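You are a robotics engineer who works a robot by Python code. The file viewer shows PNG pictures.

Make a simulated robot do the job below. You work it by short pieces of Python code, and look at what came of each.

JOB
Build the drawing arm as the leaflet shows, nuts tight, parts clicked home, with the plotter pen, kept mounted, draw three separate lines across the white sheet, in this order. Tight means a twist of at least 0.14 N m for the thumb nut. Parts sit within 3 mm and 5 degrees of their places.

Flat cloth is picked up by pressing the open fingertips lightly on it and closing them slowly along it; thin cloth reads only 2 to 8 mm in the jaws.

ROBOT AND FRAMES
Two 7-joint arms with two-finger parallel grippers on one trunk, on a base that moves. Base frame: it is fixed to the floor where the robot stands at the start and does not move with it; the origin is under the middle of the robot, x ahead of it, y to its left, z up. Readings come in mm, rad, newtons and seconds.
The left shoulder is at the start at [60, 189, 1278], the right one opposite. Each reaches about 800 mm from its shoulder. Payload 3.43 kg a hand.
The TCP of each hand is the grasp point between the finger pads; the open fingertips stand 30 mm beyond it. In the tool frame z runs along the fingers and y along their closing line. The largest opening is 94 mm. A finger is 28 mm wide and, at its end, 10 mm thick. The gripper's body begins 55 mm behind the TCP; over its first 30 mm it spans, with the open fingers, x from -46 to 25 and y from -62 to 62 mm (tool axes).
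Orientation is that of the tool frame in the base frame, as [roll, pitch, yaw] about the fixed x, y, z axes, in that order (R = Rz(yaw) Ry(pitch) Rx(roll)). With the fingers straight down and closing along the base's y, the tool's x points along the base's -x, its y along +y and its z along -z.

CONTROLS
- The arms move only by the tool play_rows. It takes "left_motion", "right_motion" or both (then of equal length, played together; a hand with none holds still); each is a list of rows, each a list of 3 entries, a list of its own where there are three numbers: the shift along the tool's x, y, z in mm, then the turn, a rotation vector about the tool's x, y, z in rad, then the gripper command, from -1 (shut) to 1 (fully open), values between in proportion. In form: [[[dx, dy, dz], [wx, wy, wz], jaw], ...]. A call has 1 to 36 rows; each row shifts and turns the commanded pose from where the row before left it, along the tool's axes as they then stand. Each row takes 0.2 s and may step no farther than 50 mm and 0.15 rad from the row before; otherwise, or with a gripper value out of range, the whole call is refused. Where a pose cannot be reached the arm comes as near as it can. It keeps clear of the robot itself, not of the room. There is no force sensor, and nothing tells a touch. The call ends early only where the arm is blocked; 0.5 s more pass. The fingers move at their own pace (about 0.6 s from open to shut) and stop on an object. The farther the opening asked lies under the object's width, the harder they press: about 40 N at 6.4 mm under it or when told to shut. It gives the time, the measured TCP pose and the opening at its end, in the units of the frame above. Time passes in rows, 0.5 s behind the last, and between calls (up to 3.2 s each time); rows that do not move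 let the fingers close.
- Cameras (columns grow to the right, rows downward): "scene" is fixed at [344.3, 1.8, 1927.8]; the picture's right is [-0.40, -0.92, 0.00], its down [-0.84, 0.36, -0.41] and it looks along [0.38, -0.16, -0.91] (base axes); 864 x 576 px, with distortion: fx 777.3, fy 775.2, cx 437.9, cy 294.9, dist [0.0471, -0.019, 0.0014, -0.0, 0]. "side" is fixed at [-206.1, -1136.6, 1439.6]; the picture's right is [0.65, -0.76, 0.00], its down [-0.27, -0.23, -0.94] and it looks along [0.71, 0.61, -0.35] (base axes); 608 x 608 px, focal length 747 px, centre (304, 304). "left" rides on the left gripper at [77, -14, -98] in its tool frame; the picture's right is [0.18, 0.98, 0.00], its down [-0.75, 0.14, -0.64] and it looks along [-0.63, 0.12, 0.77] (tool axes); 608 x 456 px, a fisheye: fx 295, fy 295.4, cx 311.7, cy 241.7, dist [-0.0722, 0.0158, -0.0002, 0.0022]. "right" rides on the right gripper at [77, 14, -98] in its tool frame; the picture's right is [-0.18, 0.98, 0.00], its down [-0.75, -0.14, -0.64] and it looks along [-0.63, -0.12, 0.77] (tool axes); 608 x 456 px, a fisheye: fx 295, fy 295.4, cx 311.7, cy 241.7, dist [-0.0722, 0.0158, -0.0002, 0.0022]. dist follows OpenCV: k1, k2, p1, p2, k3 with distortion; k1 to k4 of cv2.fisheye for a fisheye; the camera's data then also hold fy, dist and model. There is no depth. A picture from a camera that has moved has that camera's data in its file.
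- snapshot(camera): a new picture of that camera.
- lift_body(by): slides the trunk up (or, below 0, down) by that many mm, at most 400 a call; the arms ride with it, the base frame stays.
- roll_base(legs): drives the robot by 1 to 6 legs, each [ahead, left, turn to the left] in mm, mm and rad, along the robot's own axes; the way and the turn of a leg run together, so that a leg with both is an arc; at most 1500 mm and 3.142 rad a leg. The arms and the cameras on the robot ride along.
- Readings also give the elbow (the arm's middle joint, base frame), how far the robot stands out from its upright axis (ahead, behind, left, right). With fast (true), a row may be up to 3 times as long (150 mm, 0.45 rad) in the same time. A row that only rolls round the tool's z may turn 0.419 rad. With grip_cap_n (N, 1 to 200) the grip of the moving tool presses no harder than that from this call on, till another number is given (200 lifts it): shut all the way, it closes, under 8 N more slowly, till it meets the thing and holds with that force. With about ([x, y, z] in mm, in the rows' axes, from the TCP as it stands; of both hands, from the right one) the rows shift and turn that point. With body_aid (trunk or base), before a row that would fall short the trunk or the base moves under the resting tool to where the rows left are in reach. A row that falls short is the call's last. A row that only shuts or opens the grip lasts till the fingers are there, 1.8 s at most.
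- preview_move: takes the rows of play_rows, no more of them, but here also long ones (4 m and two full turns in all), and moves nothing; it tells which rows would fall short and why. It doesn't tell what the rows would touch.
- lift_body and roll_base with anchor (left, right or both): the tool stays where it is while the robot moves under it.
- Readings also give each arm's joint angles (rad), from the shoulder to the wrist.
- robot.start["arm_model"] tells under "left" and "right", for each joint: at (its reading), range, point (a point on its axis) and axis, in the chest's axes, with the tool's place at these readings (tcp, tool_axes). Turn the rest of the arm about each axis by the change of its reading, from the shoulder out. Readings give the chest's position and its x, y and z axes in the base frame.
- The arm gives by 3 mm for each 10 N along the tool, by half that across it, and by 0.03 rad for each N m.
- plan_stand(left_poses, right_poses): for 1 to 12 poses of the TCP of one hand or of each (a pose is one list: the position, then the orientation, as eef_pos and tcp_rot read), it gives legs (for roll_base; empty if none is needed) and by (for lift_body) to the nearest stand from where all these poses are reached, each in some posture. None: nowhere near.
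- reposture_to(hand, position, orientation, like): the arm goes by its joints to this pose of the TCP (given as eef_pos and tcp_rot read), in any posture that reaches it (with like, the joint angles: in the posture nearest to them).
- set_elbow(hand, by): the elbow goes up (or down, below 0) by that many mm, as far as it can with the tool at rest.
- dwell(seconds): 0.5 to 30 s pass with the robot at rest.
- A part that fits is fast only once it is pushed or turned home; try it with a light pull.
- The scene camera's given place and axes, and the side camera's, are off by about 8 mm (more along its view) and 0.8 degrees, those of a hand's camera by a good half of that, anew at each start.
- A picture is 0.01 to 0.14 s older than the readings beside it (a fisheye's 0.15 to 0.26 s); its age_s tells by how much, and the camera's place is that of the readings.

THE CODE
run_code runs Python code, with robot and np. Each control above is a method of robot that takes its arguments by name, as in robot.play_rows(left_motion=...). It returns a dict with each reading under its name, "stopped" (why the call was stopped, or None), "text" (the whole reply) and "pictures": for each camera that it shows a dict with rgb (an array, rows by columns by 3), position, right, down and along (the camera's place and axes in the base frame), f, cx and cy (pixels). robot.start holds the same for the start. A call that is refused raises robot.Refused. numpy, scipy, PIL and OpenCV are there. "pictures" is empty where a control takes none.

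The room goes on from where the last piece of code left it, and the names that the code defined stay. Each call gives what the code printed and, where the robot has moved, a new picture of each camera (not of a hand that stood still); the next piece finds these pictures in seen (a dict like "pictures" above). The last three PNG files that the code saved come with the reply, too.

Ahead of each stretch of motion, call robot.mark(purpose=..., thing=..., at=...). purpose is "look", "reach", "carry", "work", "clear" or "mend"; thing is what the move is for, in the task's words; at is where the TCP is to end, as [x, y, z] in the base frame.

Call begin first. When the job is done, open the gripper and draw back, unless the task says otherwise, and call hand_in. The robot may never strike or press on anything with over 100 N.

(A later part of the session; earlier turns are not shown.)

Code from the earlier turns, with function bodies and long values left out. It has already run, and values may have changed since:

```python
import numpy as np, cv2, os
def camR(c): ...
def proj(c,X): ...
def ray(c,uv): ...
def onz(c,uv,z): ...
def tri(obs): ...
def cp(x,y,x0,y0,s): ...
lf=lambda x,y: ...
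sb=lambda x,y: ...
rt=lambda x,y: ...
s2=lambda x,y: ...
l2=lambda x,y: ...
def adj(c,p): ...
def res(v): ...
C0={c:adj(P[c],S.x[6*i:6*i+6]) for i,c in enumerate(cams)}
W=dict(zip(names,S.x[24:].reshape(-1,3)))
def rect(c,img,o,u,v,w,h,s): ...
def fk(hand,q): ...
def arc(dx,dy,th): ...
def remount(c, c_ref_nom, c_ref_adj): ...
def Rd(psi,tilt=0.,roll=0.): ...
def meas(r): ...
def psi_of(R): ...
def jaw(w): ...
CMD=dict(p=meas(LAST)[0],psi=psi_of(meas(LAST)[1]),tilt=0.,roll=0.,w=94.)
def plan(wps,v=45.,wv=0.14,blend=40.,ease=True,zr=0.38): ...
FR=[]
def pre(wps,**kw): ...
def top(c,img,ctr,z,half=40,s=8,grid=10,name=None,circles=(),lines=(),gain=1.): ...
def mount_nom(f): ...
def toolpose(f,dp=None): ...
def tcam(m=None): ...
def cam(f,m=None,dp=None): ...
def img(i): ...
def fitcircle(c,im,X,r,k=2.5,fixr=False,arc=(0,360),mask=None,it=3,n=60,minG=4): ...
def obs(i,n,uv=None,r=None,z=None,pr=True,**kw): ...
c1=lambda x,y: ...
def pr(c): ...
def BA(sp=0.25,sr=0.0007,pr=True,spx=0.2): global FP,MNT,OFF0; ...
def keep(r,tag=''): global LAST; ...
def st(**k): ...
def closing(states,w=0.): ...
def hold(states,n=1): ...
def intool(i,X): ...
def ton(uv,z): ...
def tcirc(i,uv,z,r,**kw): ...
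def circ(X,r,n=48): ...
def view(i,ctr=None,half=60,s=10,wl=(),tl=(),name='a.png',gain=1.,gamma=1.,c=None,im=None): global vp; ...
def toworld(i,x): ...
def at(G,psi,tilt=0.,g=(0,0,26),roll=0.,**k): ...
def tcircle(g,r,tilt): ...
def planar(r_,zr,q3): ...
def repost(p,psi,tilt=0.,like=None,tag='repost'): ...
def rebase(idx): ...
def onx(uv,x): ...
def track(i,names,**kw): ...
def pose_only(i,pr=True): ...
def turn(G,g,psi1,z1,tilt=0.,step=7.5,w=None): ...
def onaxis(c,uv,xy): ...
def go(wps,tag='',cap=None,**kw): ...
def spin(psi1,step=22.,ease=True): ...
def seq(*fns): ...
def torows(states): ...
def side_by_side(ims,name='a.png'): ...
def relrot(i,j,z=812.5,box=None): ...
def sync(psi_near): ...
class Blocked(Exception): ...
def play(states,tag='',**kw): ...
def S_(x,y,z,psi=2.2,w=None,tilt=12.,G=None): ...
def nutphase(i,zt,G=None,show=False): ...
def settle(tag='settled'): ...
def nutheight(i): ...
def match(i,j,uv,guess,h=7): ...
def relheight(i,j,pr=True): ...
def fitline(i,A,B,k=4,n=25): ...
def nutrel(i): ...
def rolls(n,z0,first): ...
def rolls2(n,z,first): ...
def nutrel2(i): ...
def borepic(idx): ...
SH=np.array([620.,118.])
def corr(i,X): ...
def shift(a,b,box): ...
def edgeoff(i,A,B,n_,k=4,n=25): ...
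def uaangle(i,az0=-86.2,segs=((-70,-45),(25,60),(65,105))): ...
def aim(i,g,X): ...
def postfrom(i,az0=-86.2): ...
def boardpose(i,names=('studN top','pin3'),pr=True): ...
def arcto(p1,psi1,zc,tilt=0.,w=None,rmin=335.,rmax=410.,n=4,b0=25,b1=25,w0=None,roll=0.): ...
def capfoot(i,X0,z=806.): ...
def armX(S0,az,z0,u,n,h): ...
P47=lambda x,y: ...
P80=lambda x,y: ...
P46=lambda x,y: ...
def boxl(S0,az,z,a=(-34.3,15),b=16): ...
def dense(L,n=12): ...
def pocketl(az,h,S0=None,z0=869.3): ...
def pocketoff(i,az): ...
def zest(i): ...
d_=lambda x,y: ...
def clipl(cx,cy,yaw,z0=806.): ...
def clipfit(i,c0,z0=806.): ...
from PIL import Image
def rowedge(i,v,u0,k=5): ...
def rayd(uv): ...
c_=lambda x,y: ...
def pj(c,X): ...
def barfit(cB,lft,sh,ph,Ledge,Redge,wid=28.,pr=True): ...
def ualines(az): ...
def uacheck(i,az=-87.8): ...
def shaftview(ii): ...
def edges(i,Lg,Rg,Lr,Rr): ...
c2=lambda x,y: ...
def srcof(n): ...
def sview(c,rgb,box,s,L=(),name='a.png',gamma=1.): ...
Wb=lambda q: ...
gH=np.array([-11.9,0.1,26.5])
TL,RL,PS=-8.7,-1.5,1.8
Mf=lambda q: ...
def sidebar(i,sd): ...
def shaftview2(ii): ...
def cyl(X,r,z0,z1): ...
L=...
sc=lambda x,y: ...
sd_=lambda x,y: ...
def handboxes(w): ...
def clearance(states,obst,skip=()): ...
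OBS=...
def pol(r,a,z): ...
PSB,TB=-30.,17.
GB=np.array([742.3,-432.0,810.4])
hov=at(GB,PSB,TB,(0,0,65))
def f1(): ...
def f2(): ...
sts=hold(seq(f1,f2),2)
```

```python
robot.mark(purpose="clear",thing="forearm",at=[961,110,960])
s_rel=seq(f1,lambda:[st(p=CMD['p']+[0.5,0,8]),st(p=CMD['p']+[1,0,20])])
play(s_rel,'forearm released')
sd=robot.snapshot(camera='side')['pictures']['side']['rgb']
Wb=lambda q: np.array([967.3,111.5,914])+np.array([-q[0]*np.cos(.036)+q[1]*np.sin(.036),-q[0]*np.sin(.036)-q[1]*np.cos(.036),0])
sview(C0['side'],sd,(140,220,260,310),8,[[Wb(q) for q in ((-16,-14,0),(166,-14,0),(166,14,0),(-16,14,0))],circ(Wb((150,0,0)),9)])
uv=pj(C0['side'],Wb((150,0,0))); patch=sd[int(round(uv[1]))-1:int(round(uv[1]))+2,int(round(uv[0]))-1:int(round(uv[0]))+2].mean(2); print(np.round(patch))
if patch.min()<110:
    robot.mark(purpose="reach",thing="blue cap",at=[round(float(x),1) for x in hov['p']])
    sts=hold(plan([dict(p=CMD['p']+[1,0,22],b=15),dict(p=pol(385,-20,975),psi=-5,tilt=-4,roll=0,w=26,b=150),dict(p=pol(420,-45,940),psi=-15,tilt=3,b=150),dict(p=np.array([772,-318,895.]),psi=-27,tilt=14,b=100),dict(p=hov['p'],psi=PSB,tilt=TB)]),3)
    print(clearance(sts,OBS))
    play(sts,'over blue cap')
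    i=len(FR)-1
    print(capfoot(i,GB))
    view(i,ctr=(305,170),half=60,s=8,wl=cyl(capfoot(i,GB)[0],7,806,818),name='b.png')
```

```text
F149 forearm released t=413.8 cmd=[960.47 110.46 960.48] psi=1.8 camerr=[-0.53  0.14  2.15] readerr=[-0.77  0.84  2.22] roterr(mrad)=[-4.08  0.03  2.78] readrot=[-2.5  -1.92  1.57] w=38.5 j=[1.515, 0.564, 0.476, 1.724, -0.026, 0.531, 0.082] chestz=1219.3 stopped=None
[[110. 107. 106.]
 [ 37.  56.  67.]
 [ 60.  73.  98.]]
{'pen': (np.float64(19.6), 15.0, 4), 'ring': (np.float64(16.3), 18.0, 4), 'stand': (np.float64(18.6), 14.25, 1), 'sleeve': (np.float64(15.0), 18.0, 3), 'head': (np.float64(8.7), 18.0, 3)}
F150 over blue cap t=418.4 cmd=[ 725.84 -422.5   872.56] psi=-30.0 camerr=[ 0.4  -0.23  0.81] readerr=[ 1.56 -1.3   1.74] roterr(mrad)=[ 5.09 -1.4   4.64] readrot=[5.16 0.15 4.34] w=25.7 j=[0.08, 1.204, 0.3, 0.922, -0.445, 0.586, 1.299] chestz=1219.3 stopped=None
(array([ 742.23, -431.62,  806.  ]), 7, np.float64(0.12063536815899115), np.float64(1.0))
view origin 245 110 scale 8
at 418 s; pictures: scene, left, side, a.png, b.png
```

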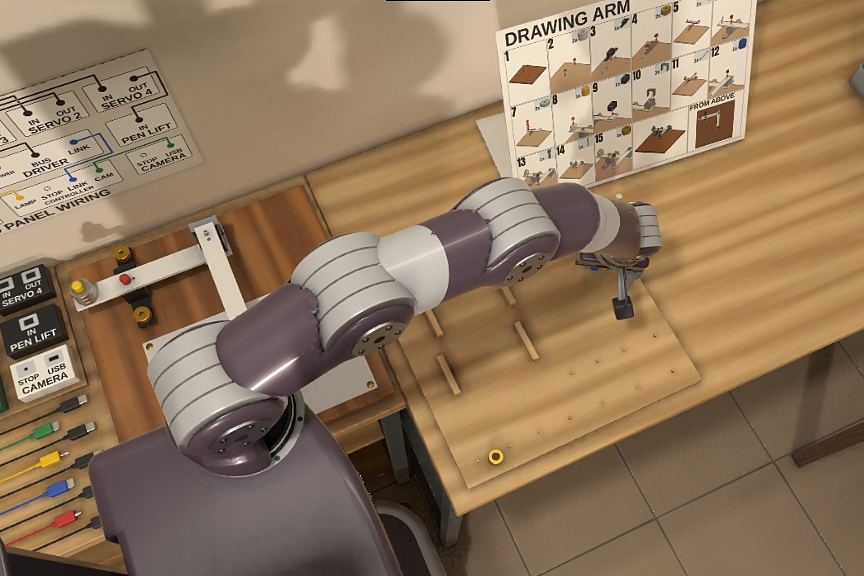

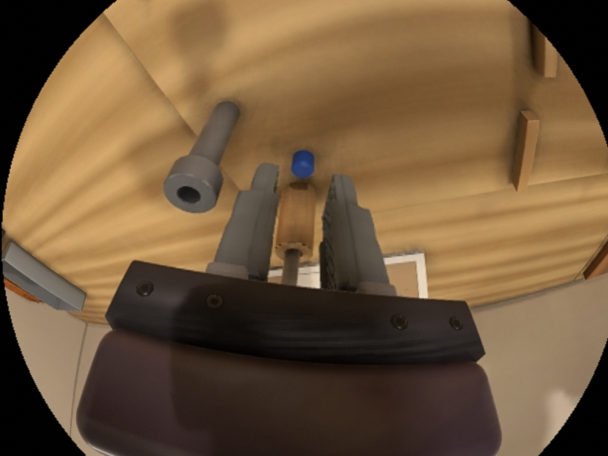

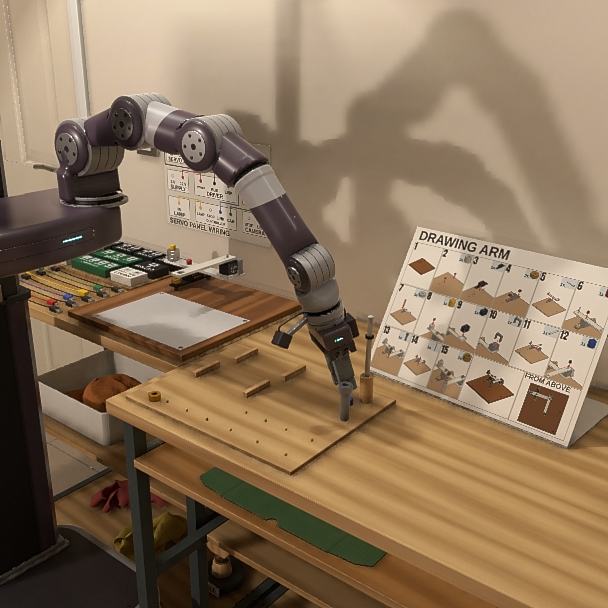

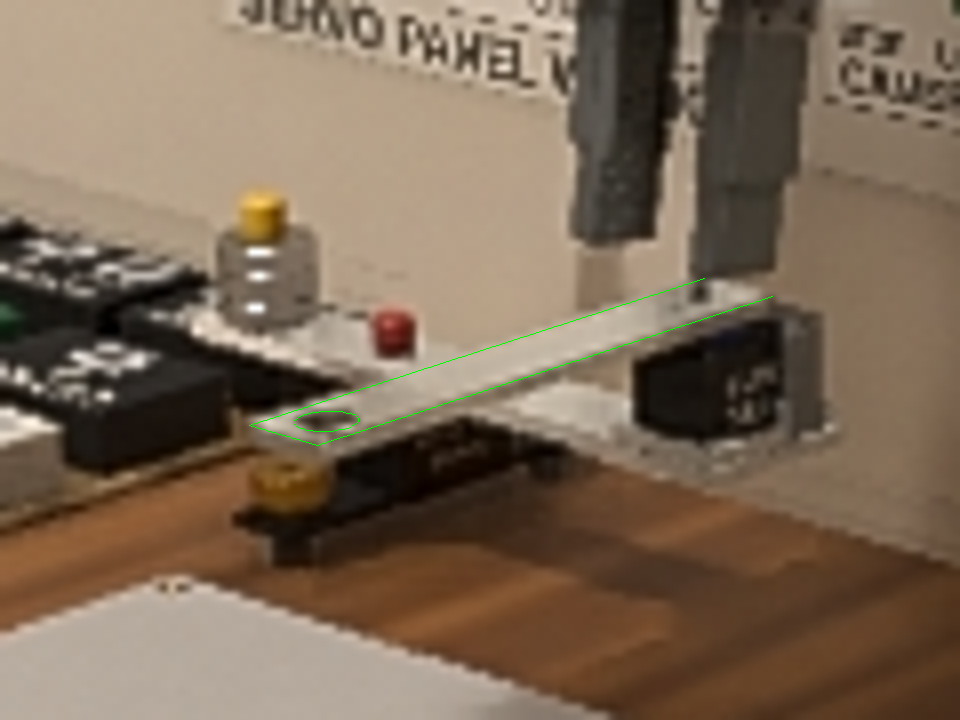

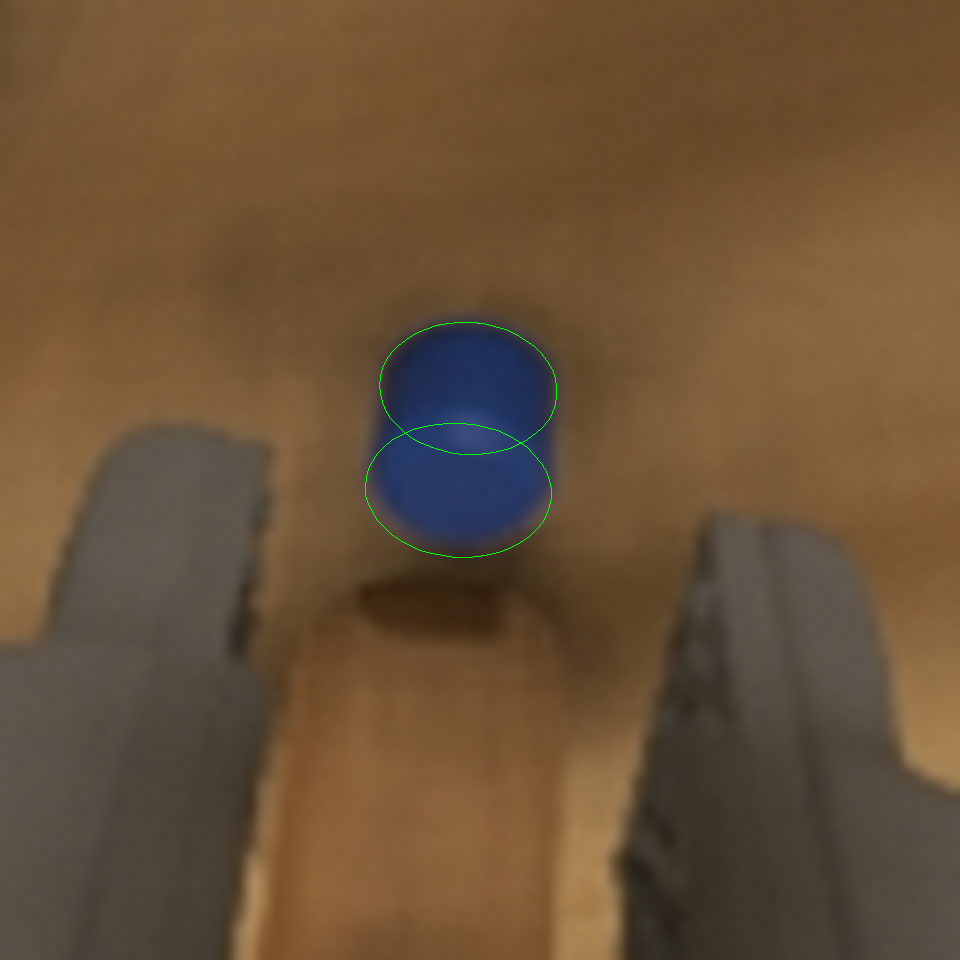

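```python
Xc=capfoot(150,GB)[0]
d=np.r_[Xc[:2],810.7]-toworld(150,(0,0,65)); print(d)
G2=GB+d
robot.mark(purpose="reach",thing="blue cap",at=[round(float(x),1) for x in at(G2,PSB,TB,(0,0,30))['p']])
sts=[st(**at(G2,PSB,TB,(0,0,z))) for z in (58,46,36,31,30)]
sts=closing(hold(sts,1)); sts=hold(sts,2)
play(sts,'grip blue cap',grip_cap_n=40)
i=len(FR)-1
print(capfoot(i,Xc), intool(i,capfoot(i,Xc)[0]))
view(i,ctr=(302,200),half=45,s=10,wl=cyl(capfoot(i,Xc)[0],7,806,818),name='b.png',gamma=0.7)
```

```text
[-0.61  0.22 -0.49]
F151 grip blue cap t=420.4 cmd=[ 734.1  -427.39  838.6 ] psi=-30.0 camerr=[ 1.02 -0.99  1.02] readerr=[ 1.8  -0.51  1.7 ] roterr(mrad)=[1.77 3.63 5.51] readrot=[1.34 1.2  4.18] w=12.6 j=[0.096, 1.34, 0.258, 0.815, -0.433, 0.592, 1.271] chestz=1219.4 stopped=None
(array([ 742.53, -432.55,  806.  ]), 7, np.float64(0.053866495724417436), np.float64(1.0)) [ 1.56  0.06 34.65]
view origin 257 155 scale 10
at 420 s; pictures: scene, left, side, b.png
```

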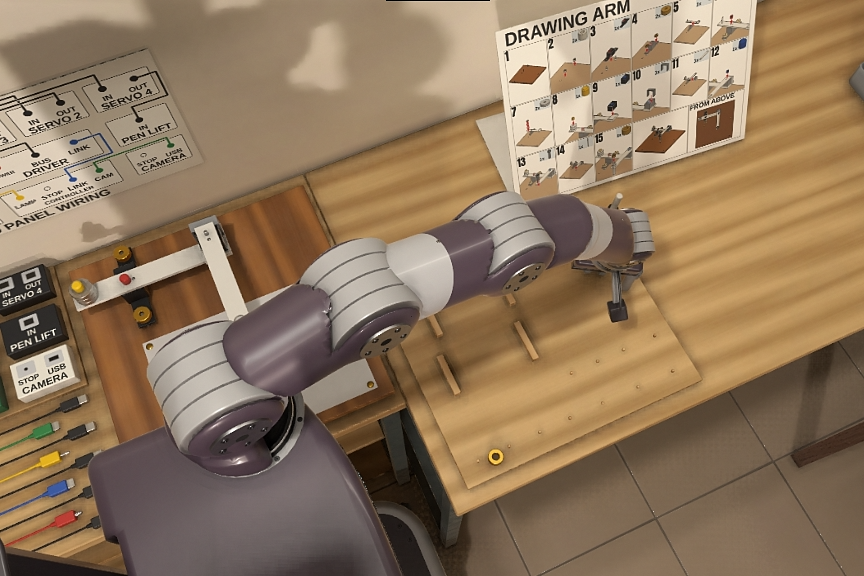

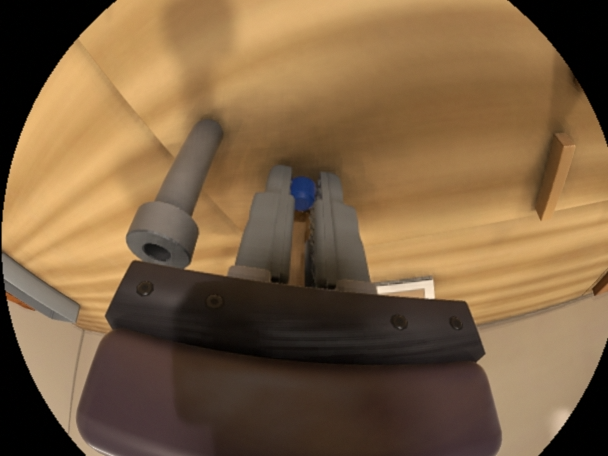

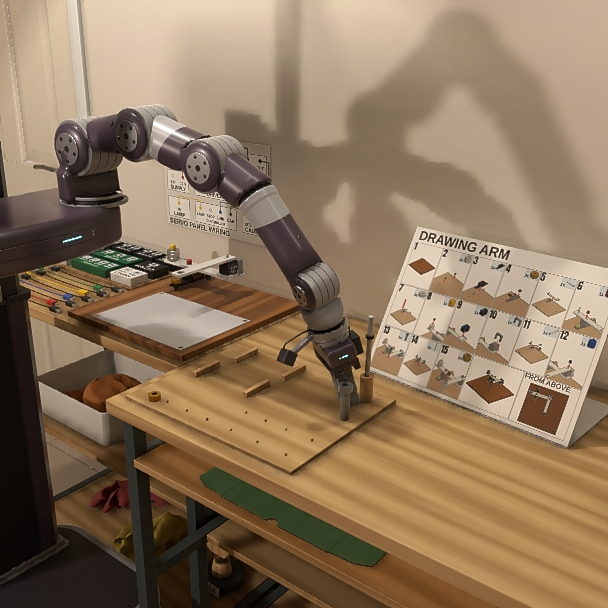

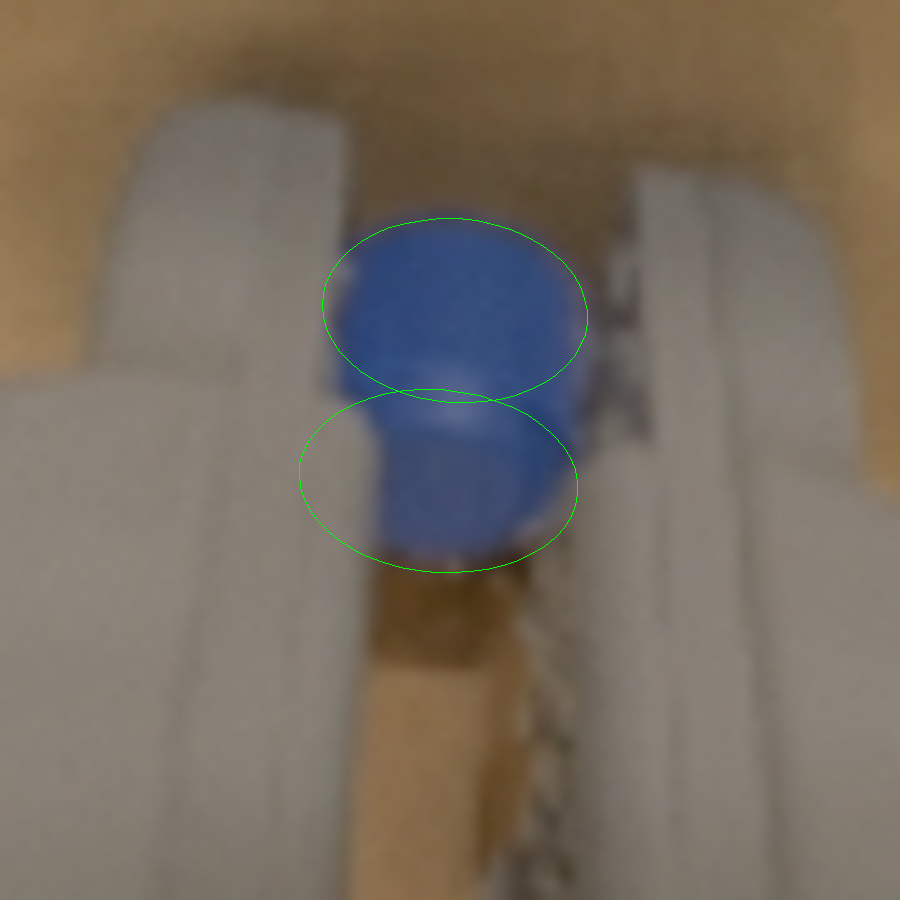

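```python
gC=np.array([1.56,0.06,34.65])
PSC=80.
ES=np.array([967.3,111.5])
hv=at([ES[0]+0.5,ES[1]-0.8,940.],PSC,TB,gC)
wps=[dict(p=at(G2,PSB,TB,(0,0,75))['p'],b=30),dict(p=np.array([765,-318,915.]),psi=-10,b=100),dict(p=pol(420,-45,955),psi=20,b=150),dict(p=pol(375,-20,990),psi=55,b=150),dict(p=hv['p']+[0,0,14],psi=PSC,b=14),dict(p=hv['p'])]
sts=hold(plan(wps),3)
print(len(sts),clearance([np.r_[s[:6],12.6] for s in sts],OBS))
print(robot.preview_move(left_motion=torows(sts))['text'])
robot.mark(purpose="carry",thing="blue cap",at=[round(float(x),1) for x in hv['p']])
play(sts,'blue cap over shaft')
i=len(FR)-1
boardpose(i)
print('foot',toworld(i,gC))
def eslines(X): return [circ(np.r_[X,920.9],3),circ(np.r_[X,914],3.3),circ(np.r_[X+[-10,-0.36],914],2.3)]
Rc=Rd(PSB,TB).T
def capl(): return [np.array([gC+Rc@np.array([7*np.cos(a),7*np.sin(a),h]) for a in np.linspace(0,6.3,40)]) for h in (0,)]
view(i,ctr=(305,175),half=45,s=10,wl=eslines(ES),tl=capl(),name='b.png',gamma=0.8)
```

```text
21 {'pen': (np.float64(16.2), 0.0, 4), 'ring': (np.float64(13.0), 0.0, 4), 'stand': (np.float64(14.3), 0.0, 0), 'sleeve': (np.float64(21.1), 0.0, 3), 'head': (np.float64(15.1), 0.0, 3)}
every row is in reach
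F152 blue cap over shaft t=425.1 cmd=[966.36 102.18 973.59] psi=80.0 camerr=[ 1.11  2.11 -0.67] readerr=[1.34 0.52 1.51] roterr(mrad)=[-0.02  3.74  1.03] readrot=[2.86 2.98 1.38] w=12.6 j=[1.328, 0.309, 0.831, 1.593, -0.639, 0.513, 2.189] chestz=1219.5 stopped=None
152 studN top [915.94 245.97 841.19] r 0.01 e 0.11 ok 1.00 [358.44 210.07]
152 pin3 [875.96 253.14 812.55] r 4.91 e 0.11 ok 1.00 [388.98 197.25]
dp [-0.09 -1.98 -0.78] true-cmd [ 1.02  0.13 -1.46] res [-0.31 -0.49  0.36  0.38]
foot [968.68 110.82 938.53]
view origin 260 130 scale 10
at 425 s; pictures: scene, left, side, b.png
```

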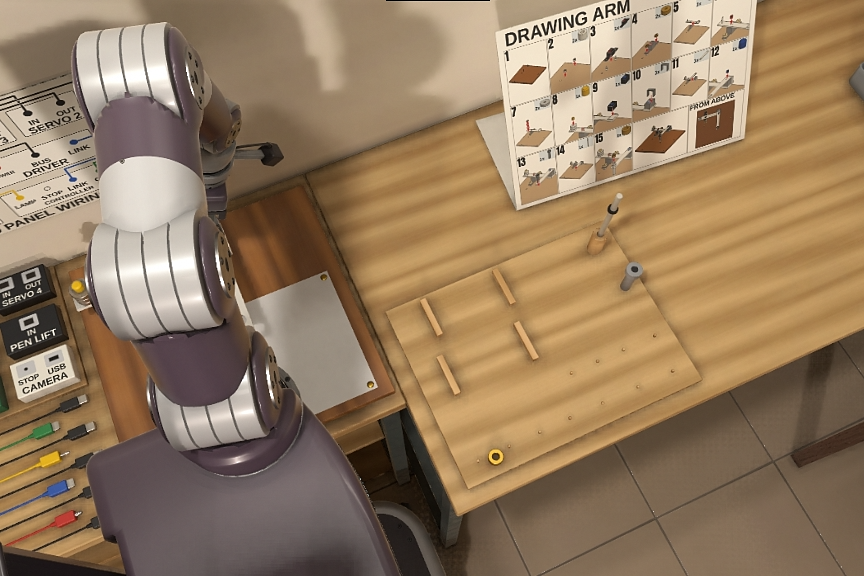

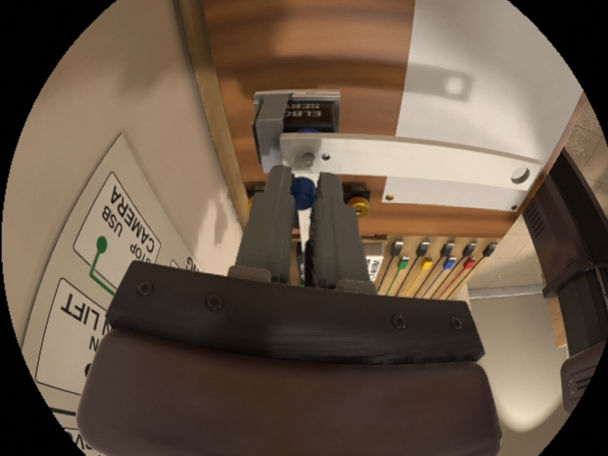

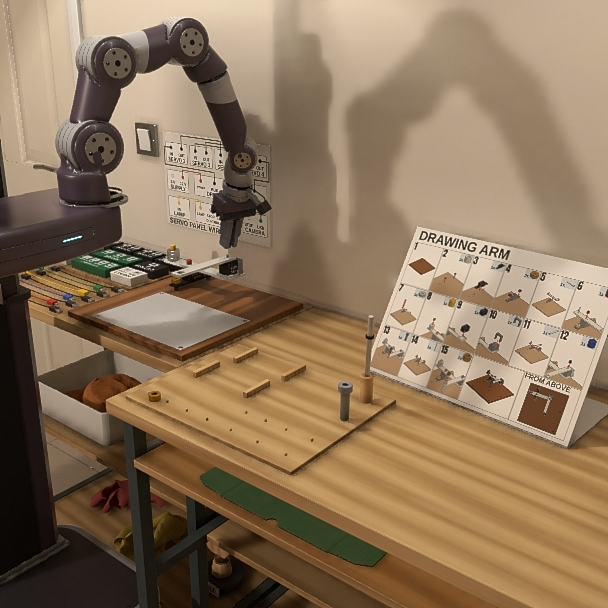

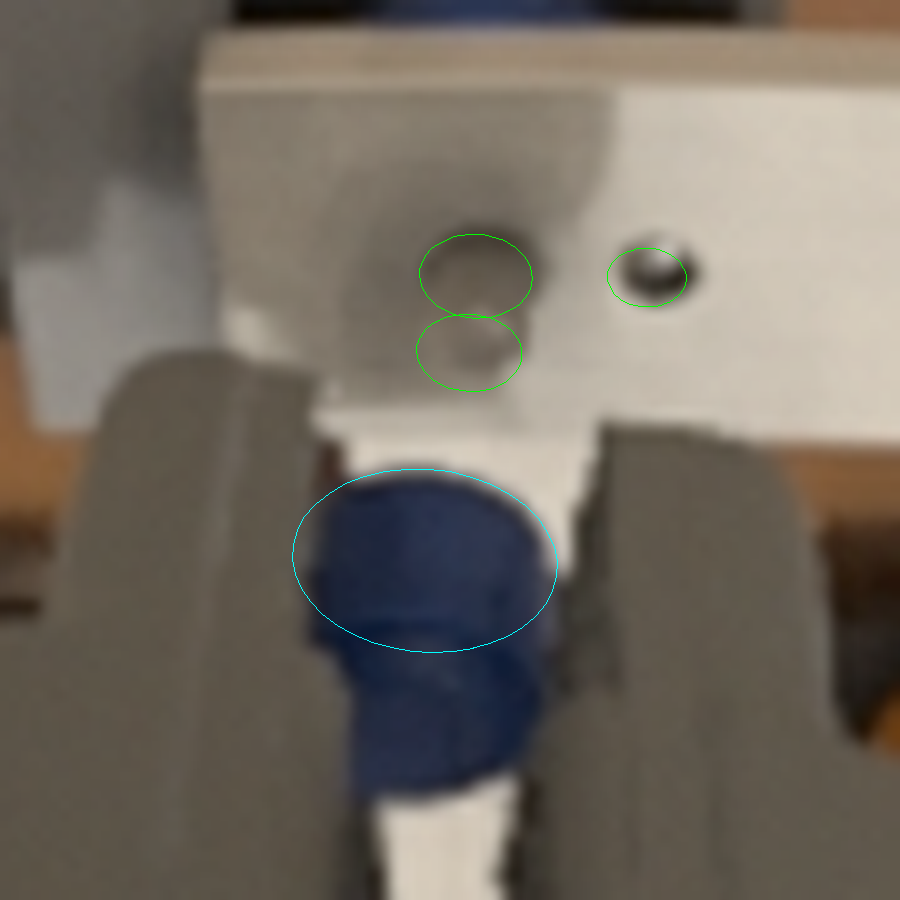

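```python
i=152
FR[i].pop('dp',None)
c=cam(FR[i])
p3=fitcircle(c,img(i),onz(c,(389,197.3),812.55),5.3,k=2); p4=fitcircle(c,img(i),onz(c,(514,208),812.55),5.3,k=2)
bh=fitcircle(c,img(i),onz(c,(520,176),914),9,k=3); ph=fitcircle(c,img(i),onz(c,cp(658,270,260,130,10),914),2.3,k=1.5)
print(p3,p4,bh,ph,sep='\n')
view(i,ctr=(505,190),half=35,s=12,wl=[circ(bh[0],bh[1]),circ(p4[0],p4[1])],name='a.png')
view(i,ctr=(372,203),half=30,s=12,wl=[circ(p3[0],p3[1]),circ(W['studN top'],3)],name='b.png')
print(W['pin3'],W['pin4'])
```

```text
(array([875.71, 255.97, 812.55]), np.float64(4.940694750566364), np.float64(0.10547089429169322), np.float64(1.0))
(array([682.5 , 249.77, 812.55]), np.float64(4.7562565185145695), np.float64(0.11035167476794866), np.float64(1.0))
(array([817.01, 108.11, 914.  ]), np.float64(8.563880299078182), np.float64(0.01945430924084407), np.float64(1.0))
(array([956.8 , 113.14, 914.  ]), np.float64(2.399057136967185), np.float64(0.12417411226314415), np.float64(1.0))
view origin 470 155 scale 12
view origin 342 173 scale 12
[875.26 253.65 812.55] [683.14 247.13 812.57]
at 425 s; pictures: a.png, b.png
```

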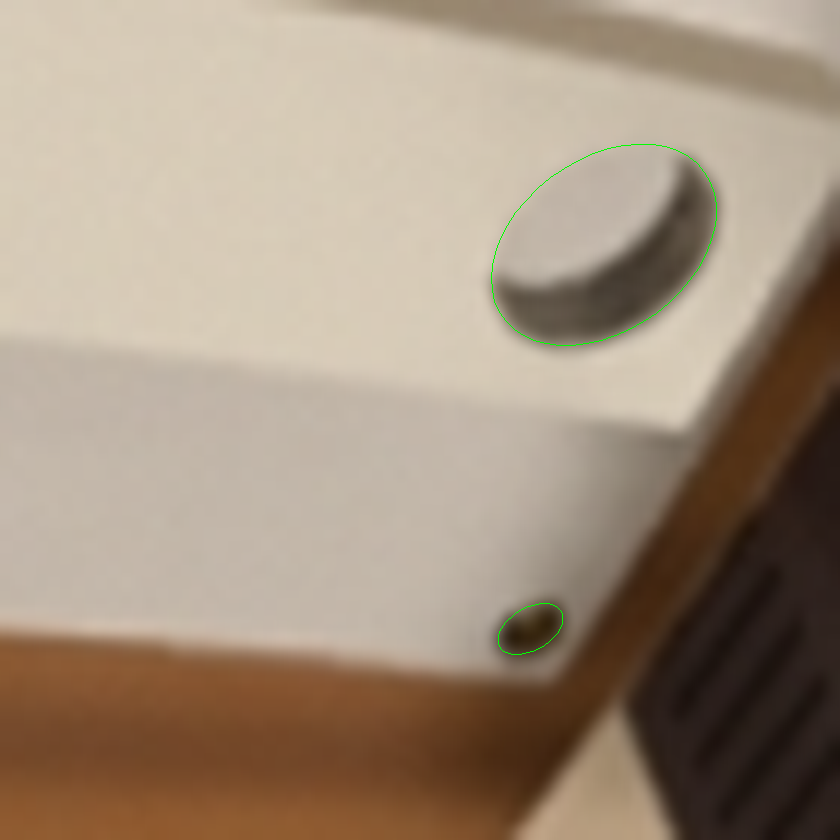

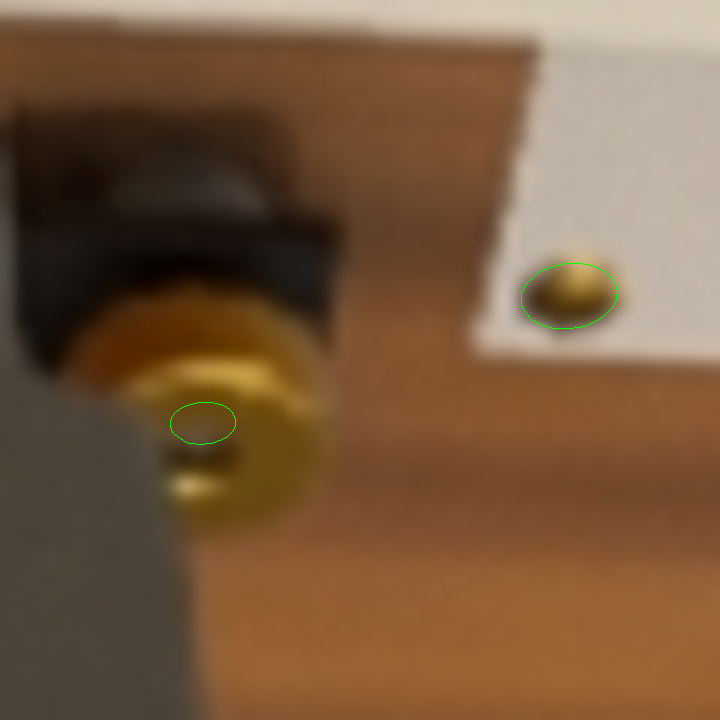

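```python
GC=np.array([ES[0]+0.5-1.3,ES[1]-0.8+0.4,923.3])
robot.mark(purpose="carry",thing="blue cap",at=[round(float(x),1) for x in at(GC,PSC,TB,gC)['p']])
sts=[st(**at([GC[0]+dx,GC[1],z],PSC,TB,gC)) for z,dx in ((935,0.6),(929,0),(925,0),(923.3,0))]
play(hold(sts,3),'blue cap near')
def fameas(i,pr=True):
    FR[i].pop('dp',None); c=cam(FR[i])
    bh=fitcircle(c,img(i),np.array([817,107.5,914.]),8.6,k=5); bh=fitcircle(c,img(i),bh[0],8.6,k=2)
    d=np.array([np.cos(.036),np.sin(.036),0])
    ph=fitcircle(c,img(i),bh[0]+140*d,2.4,k=3); ph=fitcircle(c,img(i),ph[0],2.4,k=1.5)
    u=(ph[0]-bh[0]); Lh=np.linalg.norm(u); sh=ph[0]+10*u/Lh
    if pr: print('big',np.round(bh[0],2),round(bh[1],2),'pin',np.round(ph[0],2),round(ph[1],2),'L',round(Lh,2),'az',np.degrees(np.arctan2(u[1],u[0])).round(2),'shaft',np.round(sh,2),'foot',np.round(toworld(i,gC),2))
    return sh
i=len(FR)-1
sh=fameas(i)
view(i,ctr=(305,185),half=45,s=10,wl=eslines(sh[:2]),tl=capl(),name='b.png',gamma=0.8)
```

```text
F153 blue cap near t=426.6 cmd=[965.06 102.58 956.89] psi=80.0 camerr=[-0.31  0.3   1.  ] readerr=[0.64 0.82 1.61] roterr(mrad)=[-0.33  2.47  3.13] readrot=[2.86 2.98 1.38] w=12.6 j=[1.325, 0.337, 0.866, 1.564, -0.679, 0.485, 2.236] chestz=1219.5 stopped=None
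big [815.41 108.   914.  ] 8.55 pin [952.56 114.03 914.  ] 4.09 L 137.28 az 2.52 shaft [962.55 114.47 914.  ] foot [966.08 111.39 924.3 ]
view origin 260 140 scale 10
at 427 s; pictures: scene, left, side, b.png
```

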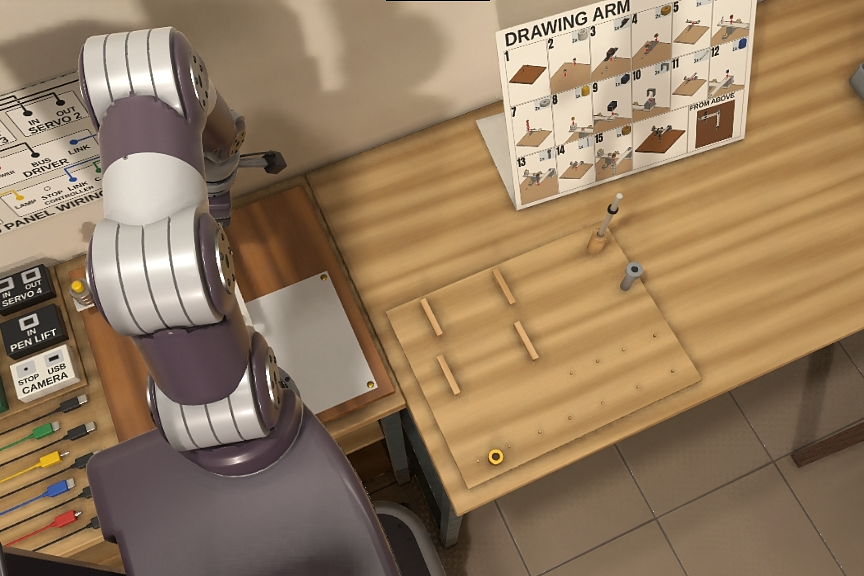

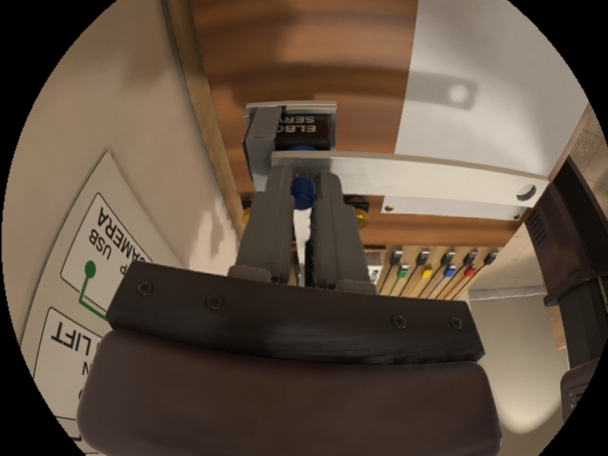

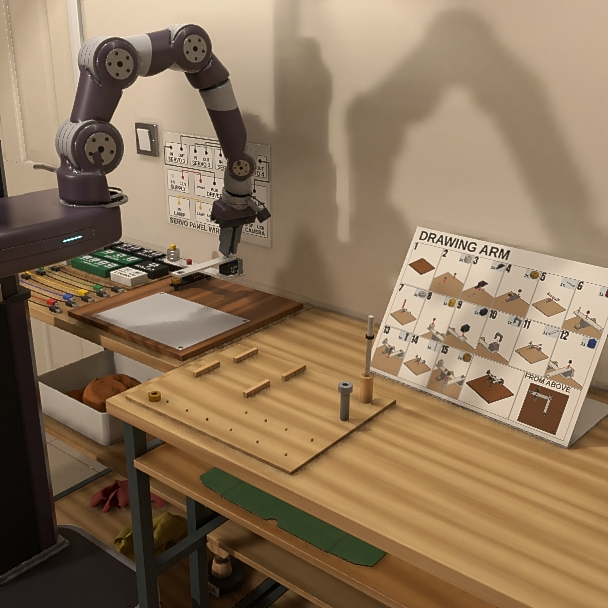

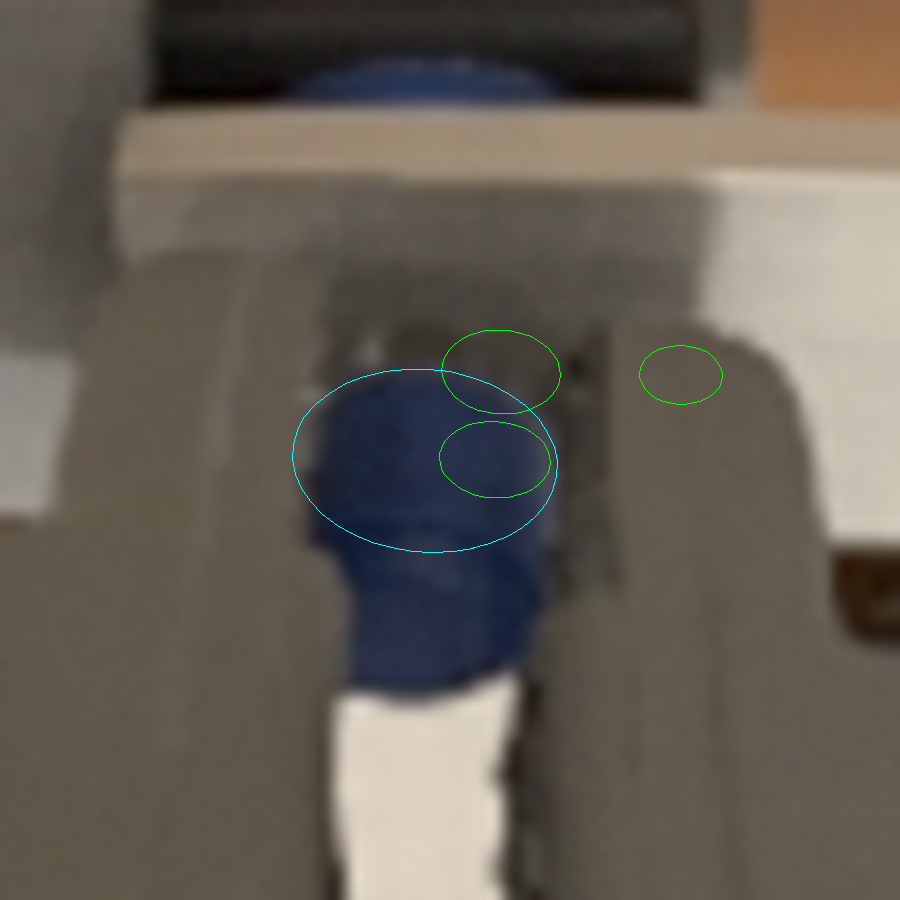

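```python
ims=[]
for i,ctr in ((152,(285,140)),(153,(277,158))):
    view(i,ctr=ctr,half=15,s=20,name='a.png',gamma=0.8); ims.append(Image.open('a.png').copy())
im=Image.new('RGB',(1200,600))
for k,I in enumerate(ims): im.paste(I,(600*k,0))
im.save('a.png')
for i,sh0 in ((152,np.array([966.8,113.5])),(153,np.array([966.3,113.0]))):
    FR[i].pop('dp',None)
    u=np.array([np.cos(.036),np.sin(.036),0]); n=np.array([-u[1],u[0],0]); S=np.r_[sh0,914]
    print(i,'near top edge',[round(edgeoff(i,S+a*u-14*n,S+b*u-14*n,n,1.5),2) for a,b in ((2,14),(-45,-22),(-100,-70))],'near bottom',[round(edgeoff(i,S+a*u-14*n-[0,0,6],S+b*u-14*n-[0,0,6],n,1.5),2) for a,b in ((-12,12),(-60,-30))],
      'far top',[round(edgeoff(i,S+a*u+14*n,S+b*u+14*n,n,2.5),2) for a,b in ((-48,-30),)],'end',round(edgeoff(i,S+16*u-13*n,S+16*u-8*n,u,2),2))
```

```text
view origin 270 125 scale 20
view origin 262 143 scale 20
152 near top edge [np.float64(0.54), np.float64(0.18), np.float64(0.1)] near bottom [np.float64(0.27), np.float64(0.46)] far top [np.float64(0.22)] end 0.07
153 near top edge [np.float64(0.7), np.float64(0.35), np.float64(0.57)] near bottom [np.float64(1.06), np.float64(0.99)] far top [np.float64(1.09)] end 0.7
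at 427 s; pictures: a.png
```

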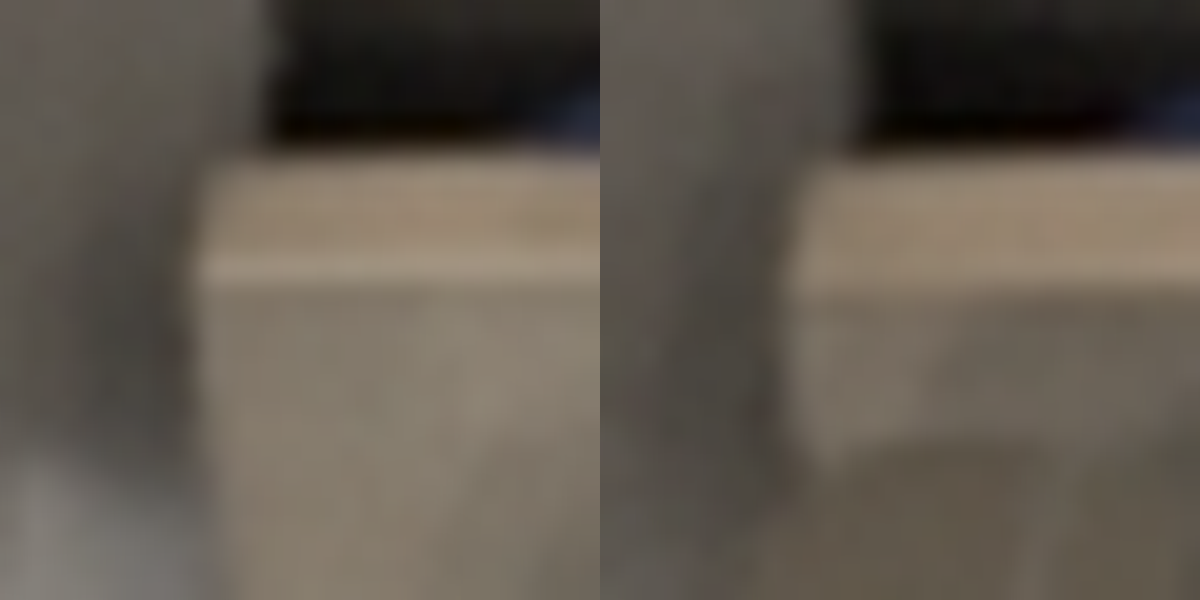

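```python
GC=GC+[0.8,1.0,0]
robot.mark(purpose="carry",thing="blue cap",at=[round(float(x),1) for x in at([GC[0],GC[1],918.5],PSC,TB,gC)['p']])
sts=[st(**at([GC[0],GC[1],z],PSC,TB,gC)) for z in (923,922,920.3,918.6)]
play(hold(sts,2),'blue cap on shaft')
def fameas(i,pr=True):
    FR[i].pop('dp',None); c=cam(FR[i]); o=np.array(c['position'])
    bh=fitcircle(c,img(i),np.array([816,107.8,914.]),8.6,k=5); bh=fitcircle(c,img(i),bh[0],8.6,k=2)[0]
    u=np.array([np.cos(.036),np.sin(.036),0]); n=np.array([-u[1],u[0],0]); S=bh+151*u
    for it in range(2):
        en=edgeoff(i,S-12*u-14*n-[0,0,6],S+12*u-14*n-[0,0,6],n,2.5 if it==0 else 1.5)-0.27
        S=S+en*n
        eu=edgeoff(i,S+16*u-14*n-[0,0,5],S+16*u-14*n-[0,0,0.5],u,2.5 if it==0 else 1.5) if False else edgeoff(i,S+16*u-13.5*n,S+16*u-11*n,u,2.5 if it==0 else 1.5)
        S=S+eu*u
    k=149.85/np.linalg.norm(S-bh); S2=o+(S-o)*k; B2=o+(bh-o)*k
    ft=toworld(i,gC)
    if pr: print(i,'scale',round(k,4),'shaft-foot',np.round(S2[:2]-ft[:2],2),'foot over bar',round(ft[2]-S2[2],2),'cmd foot',np.round(FR[i]['cmd']['p']+FR[i]['cmd']['R']@gC,1),'big',np.round(bh,1))
for i in (152,153,len(FR)-1): fameas(i)
view(i,ctr=(305,185),half=45,s=10,tl=capl(),name='b.png',gamma=0.8)
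```

```text
F154 blue cap on shaft t=427.9 cmd=[965.86 103.58 952.19] psi=80.0 camerr=[ 1.28 -0.28 -0.27] readerr=[-0.06 -0.28  0.01] roterr(mrad)=[-0.02  4.64  3.65] readrot=[2.86 2.98 1.38] w=12.6 j=[1.328, 0.353, 0.876, 1.548, -0.691, 0.478, 2.246] chestz=1219.5 stopped=None
152 scale 1.0001 shaft-foot [-2.03  0.7 ] foot over bar 25.33 cmd foot [967.8 110.7 940. ] big [817.  108.1 914. ]
153 scale 0.9888 shaft-foot [0.66 1.13] foot over bar 8.97 cmd foot [966.5 111.1 923.3] big [815.4 108.  914. ]
154 scale 0.9893 shaft-foot [-1.23  0.52] foot over bar 3.12 cmd foot [967.3 112.1 918.6] big [815.9 107.9 914. ]
view origin 260 140 scale 10
at 428 s; pictures: scene, left, side, b.png
```

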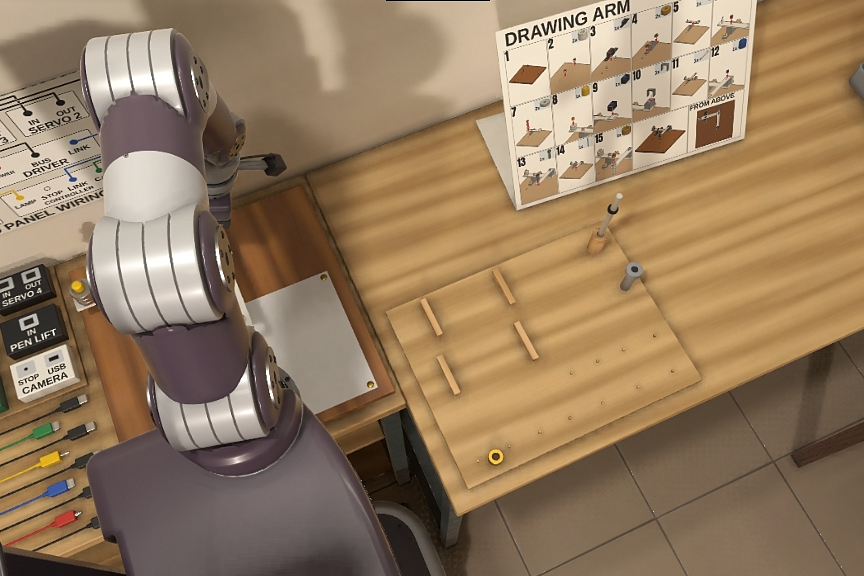

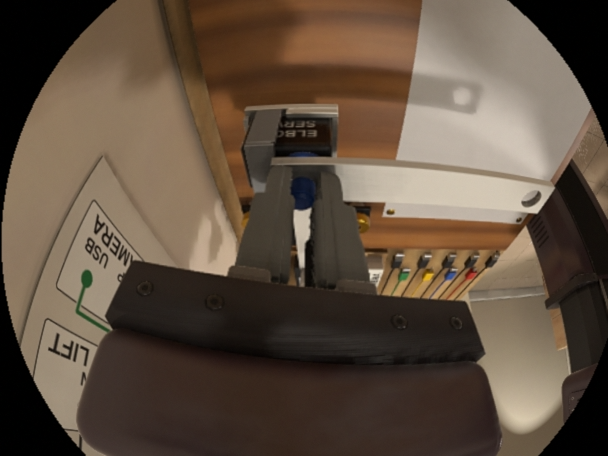

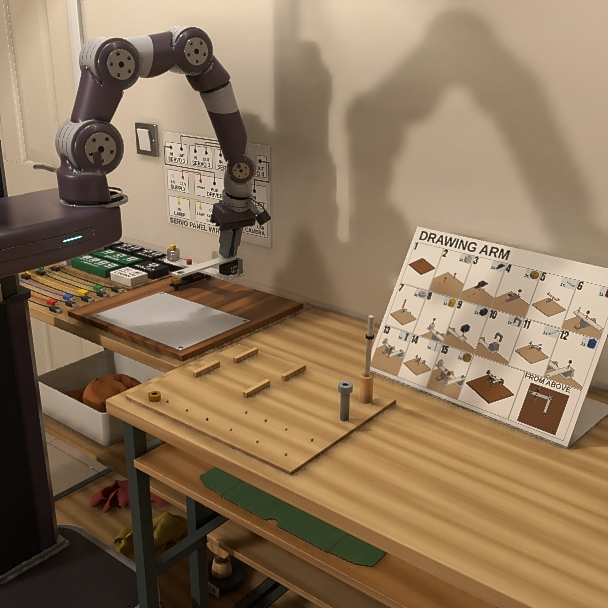

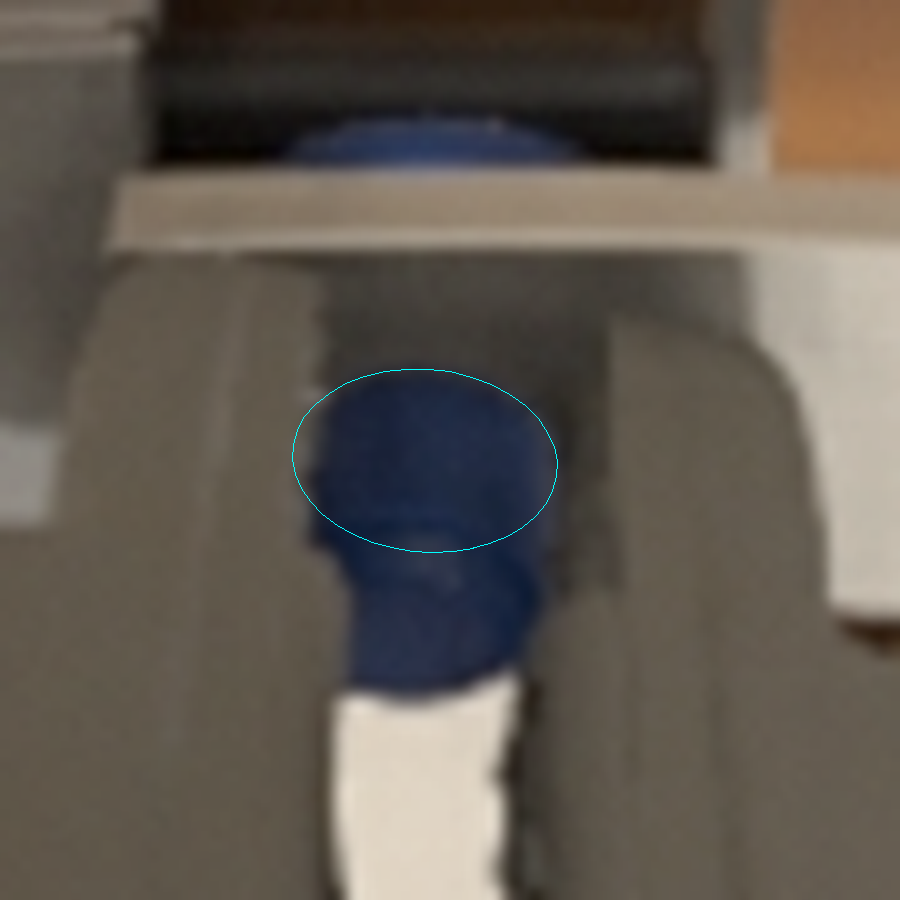

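```python
robot.mark(purpose="work",thing="blue cap",at=[round(float(x),1) for x in at([GC[0],GC[1],914.5],PSC,TB,gC)['p']])
sts=[st(**at([GC[0]-0.3,GC[1]+dy,z],PSC,TB,gC)) for z,dy in ((917,0),(914.5,0.1),(912,0.3),(909.5,0.6),(907.3,0.9),(905.3,1.1))]
play(hold(sts,3),'blue cap pressed')
def capview(ii):
    ims=[]
    for i in ii:
        view(i,ctr=(303,180),half=40,s=7,tl=capl(),name='b.png',gamma=0.7); ims.append(Image.open('b.png').copy())
    im=Image.new('RGB',(560*len(ims),560))
    for k,I in enumerate(ims): im.paste(I,(560*k,0))
    im.save('b.png')
i=len(FR)-1
try: fameas(i)
except Exception as e: print(e)
capview((154,i))
```

```text
F155 blue cap pressed t=429.8 cmd=[965.56 104.68 938.89] psi=80.0 camerr=[-0.31 -1.84 10.52] readerr=[ 1.04 -1.58 10.11] roterr(mrad)=[ 3.36 -6.93  1.82] readrot=[ 5.45 -5.4   2.97] w=12.6 j=[1.326, 0.36, 0.89, 1.532, -0.712, 0.471, 2.271] chestz=1219.9 stopped=None
155 scale 0.9902 shaft-foot [0.04 0.08] foot over bar 0.79 cmd foot [967.  113.2 905.3] big [815.8 107.2 914. ]
view origin 263 140 scale 7
view origin 263 140 scale 7
at 430 s; pictures: scene, side, b.png
```

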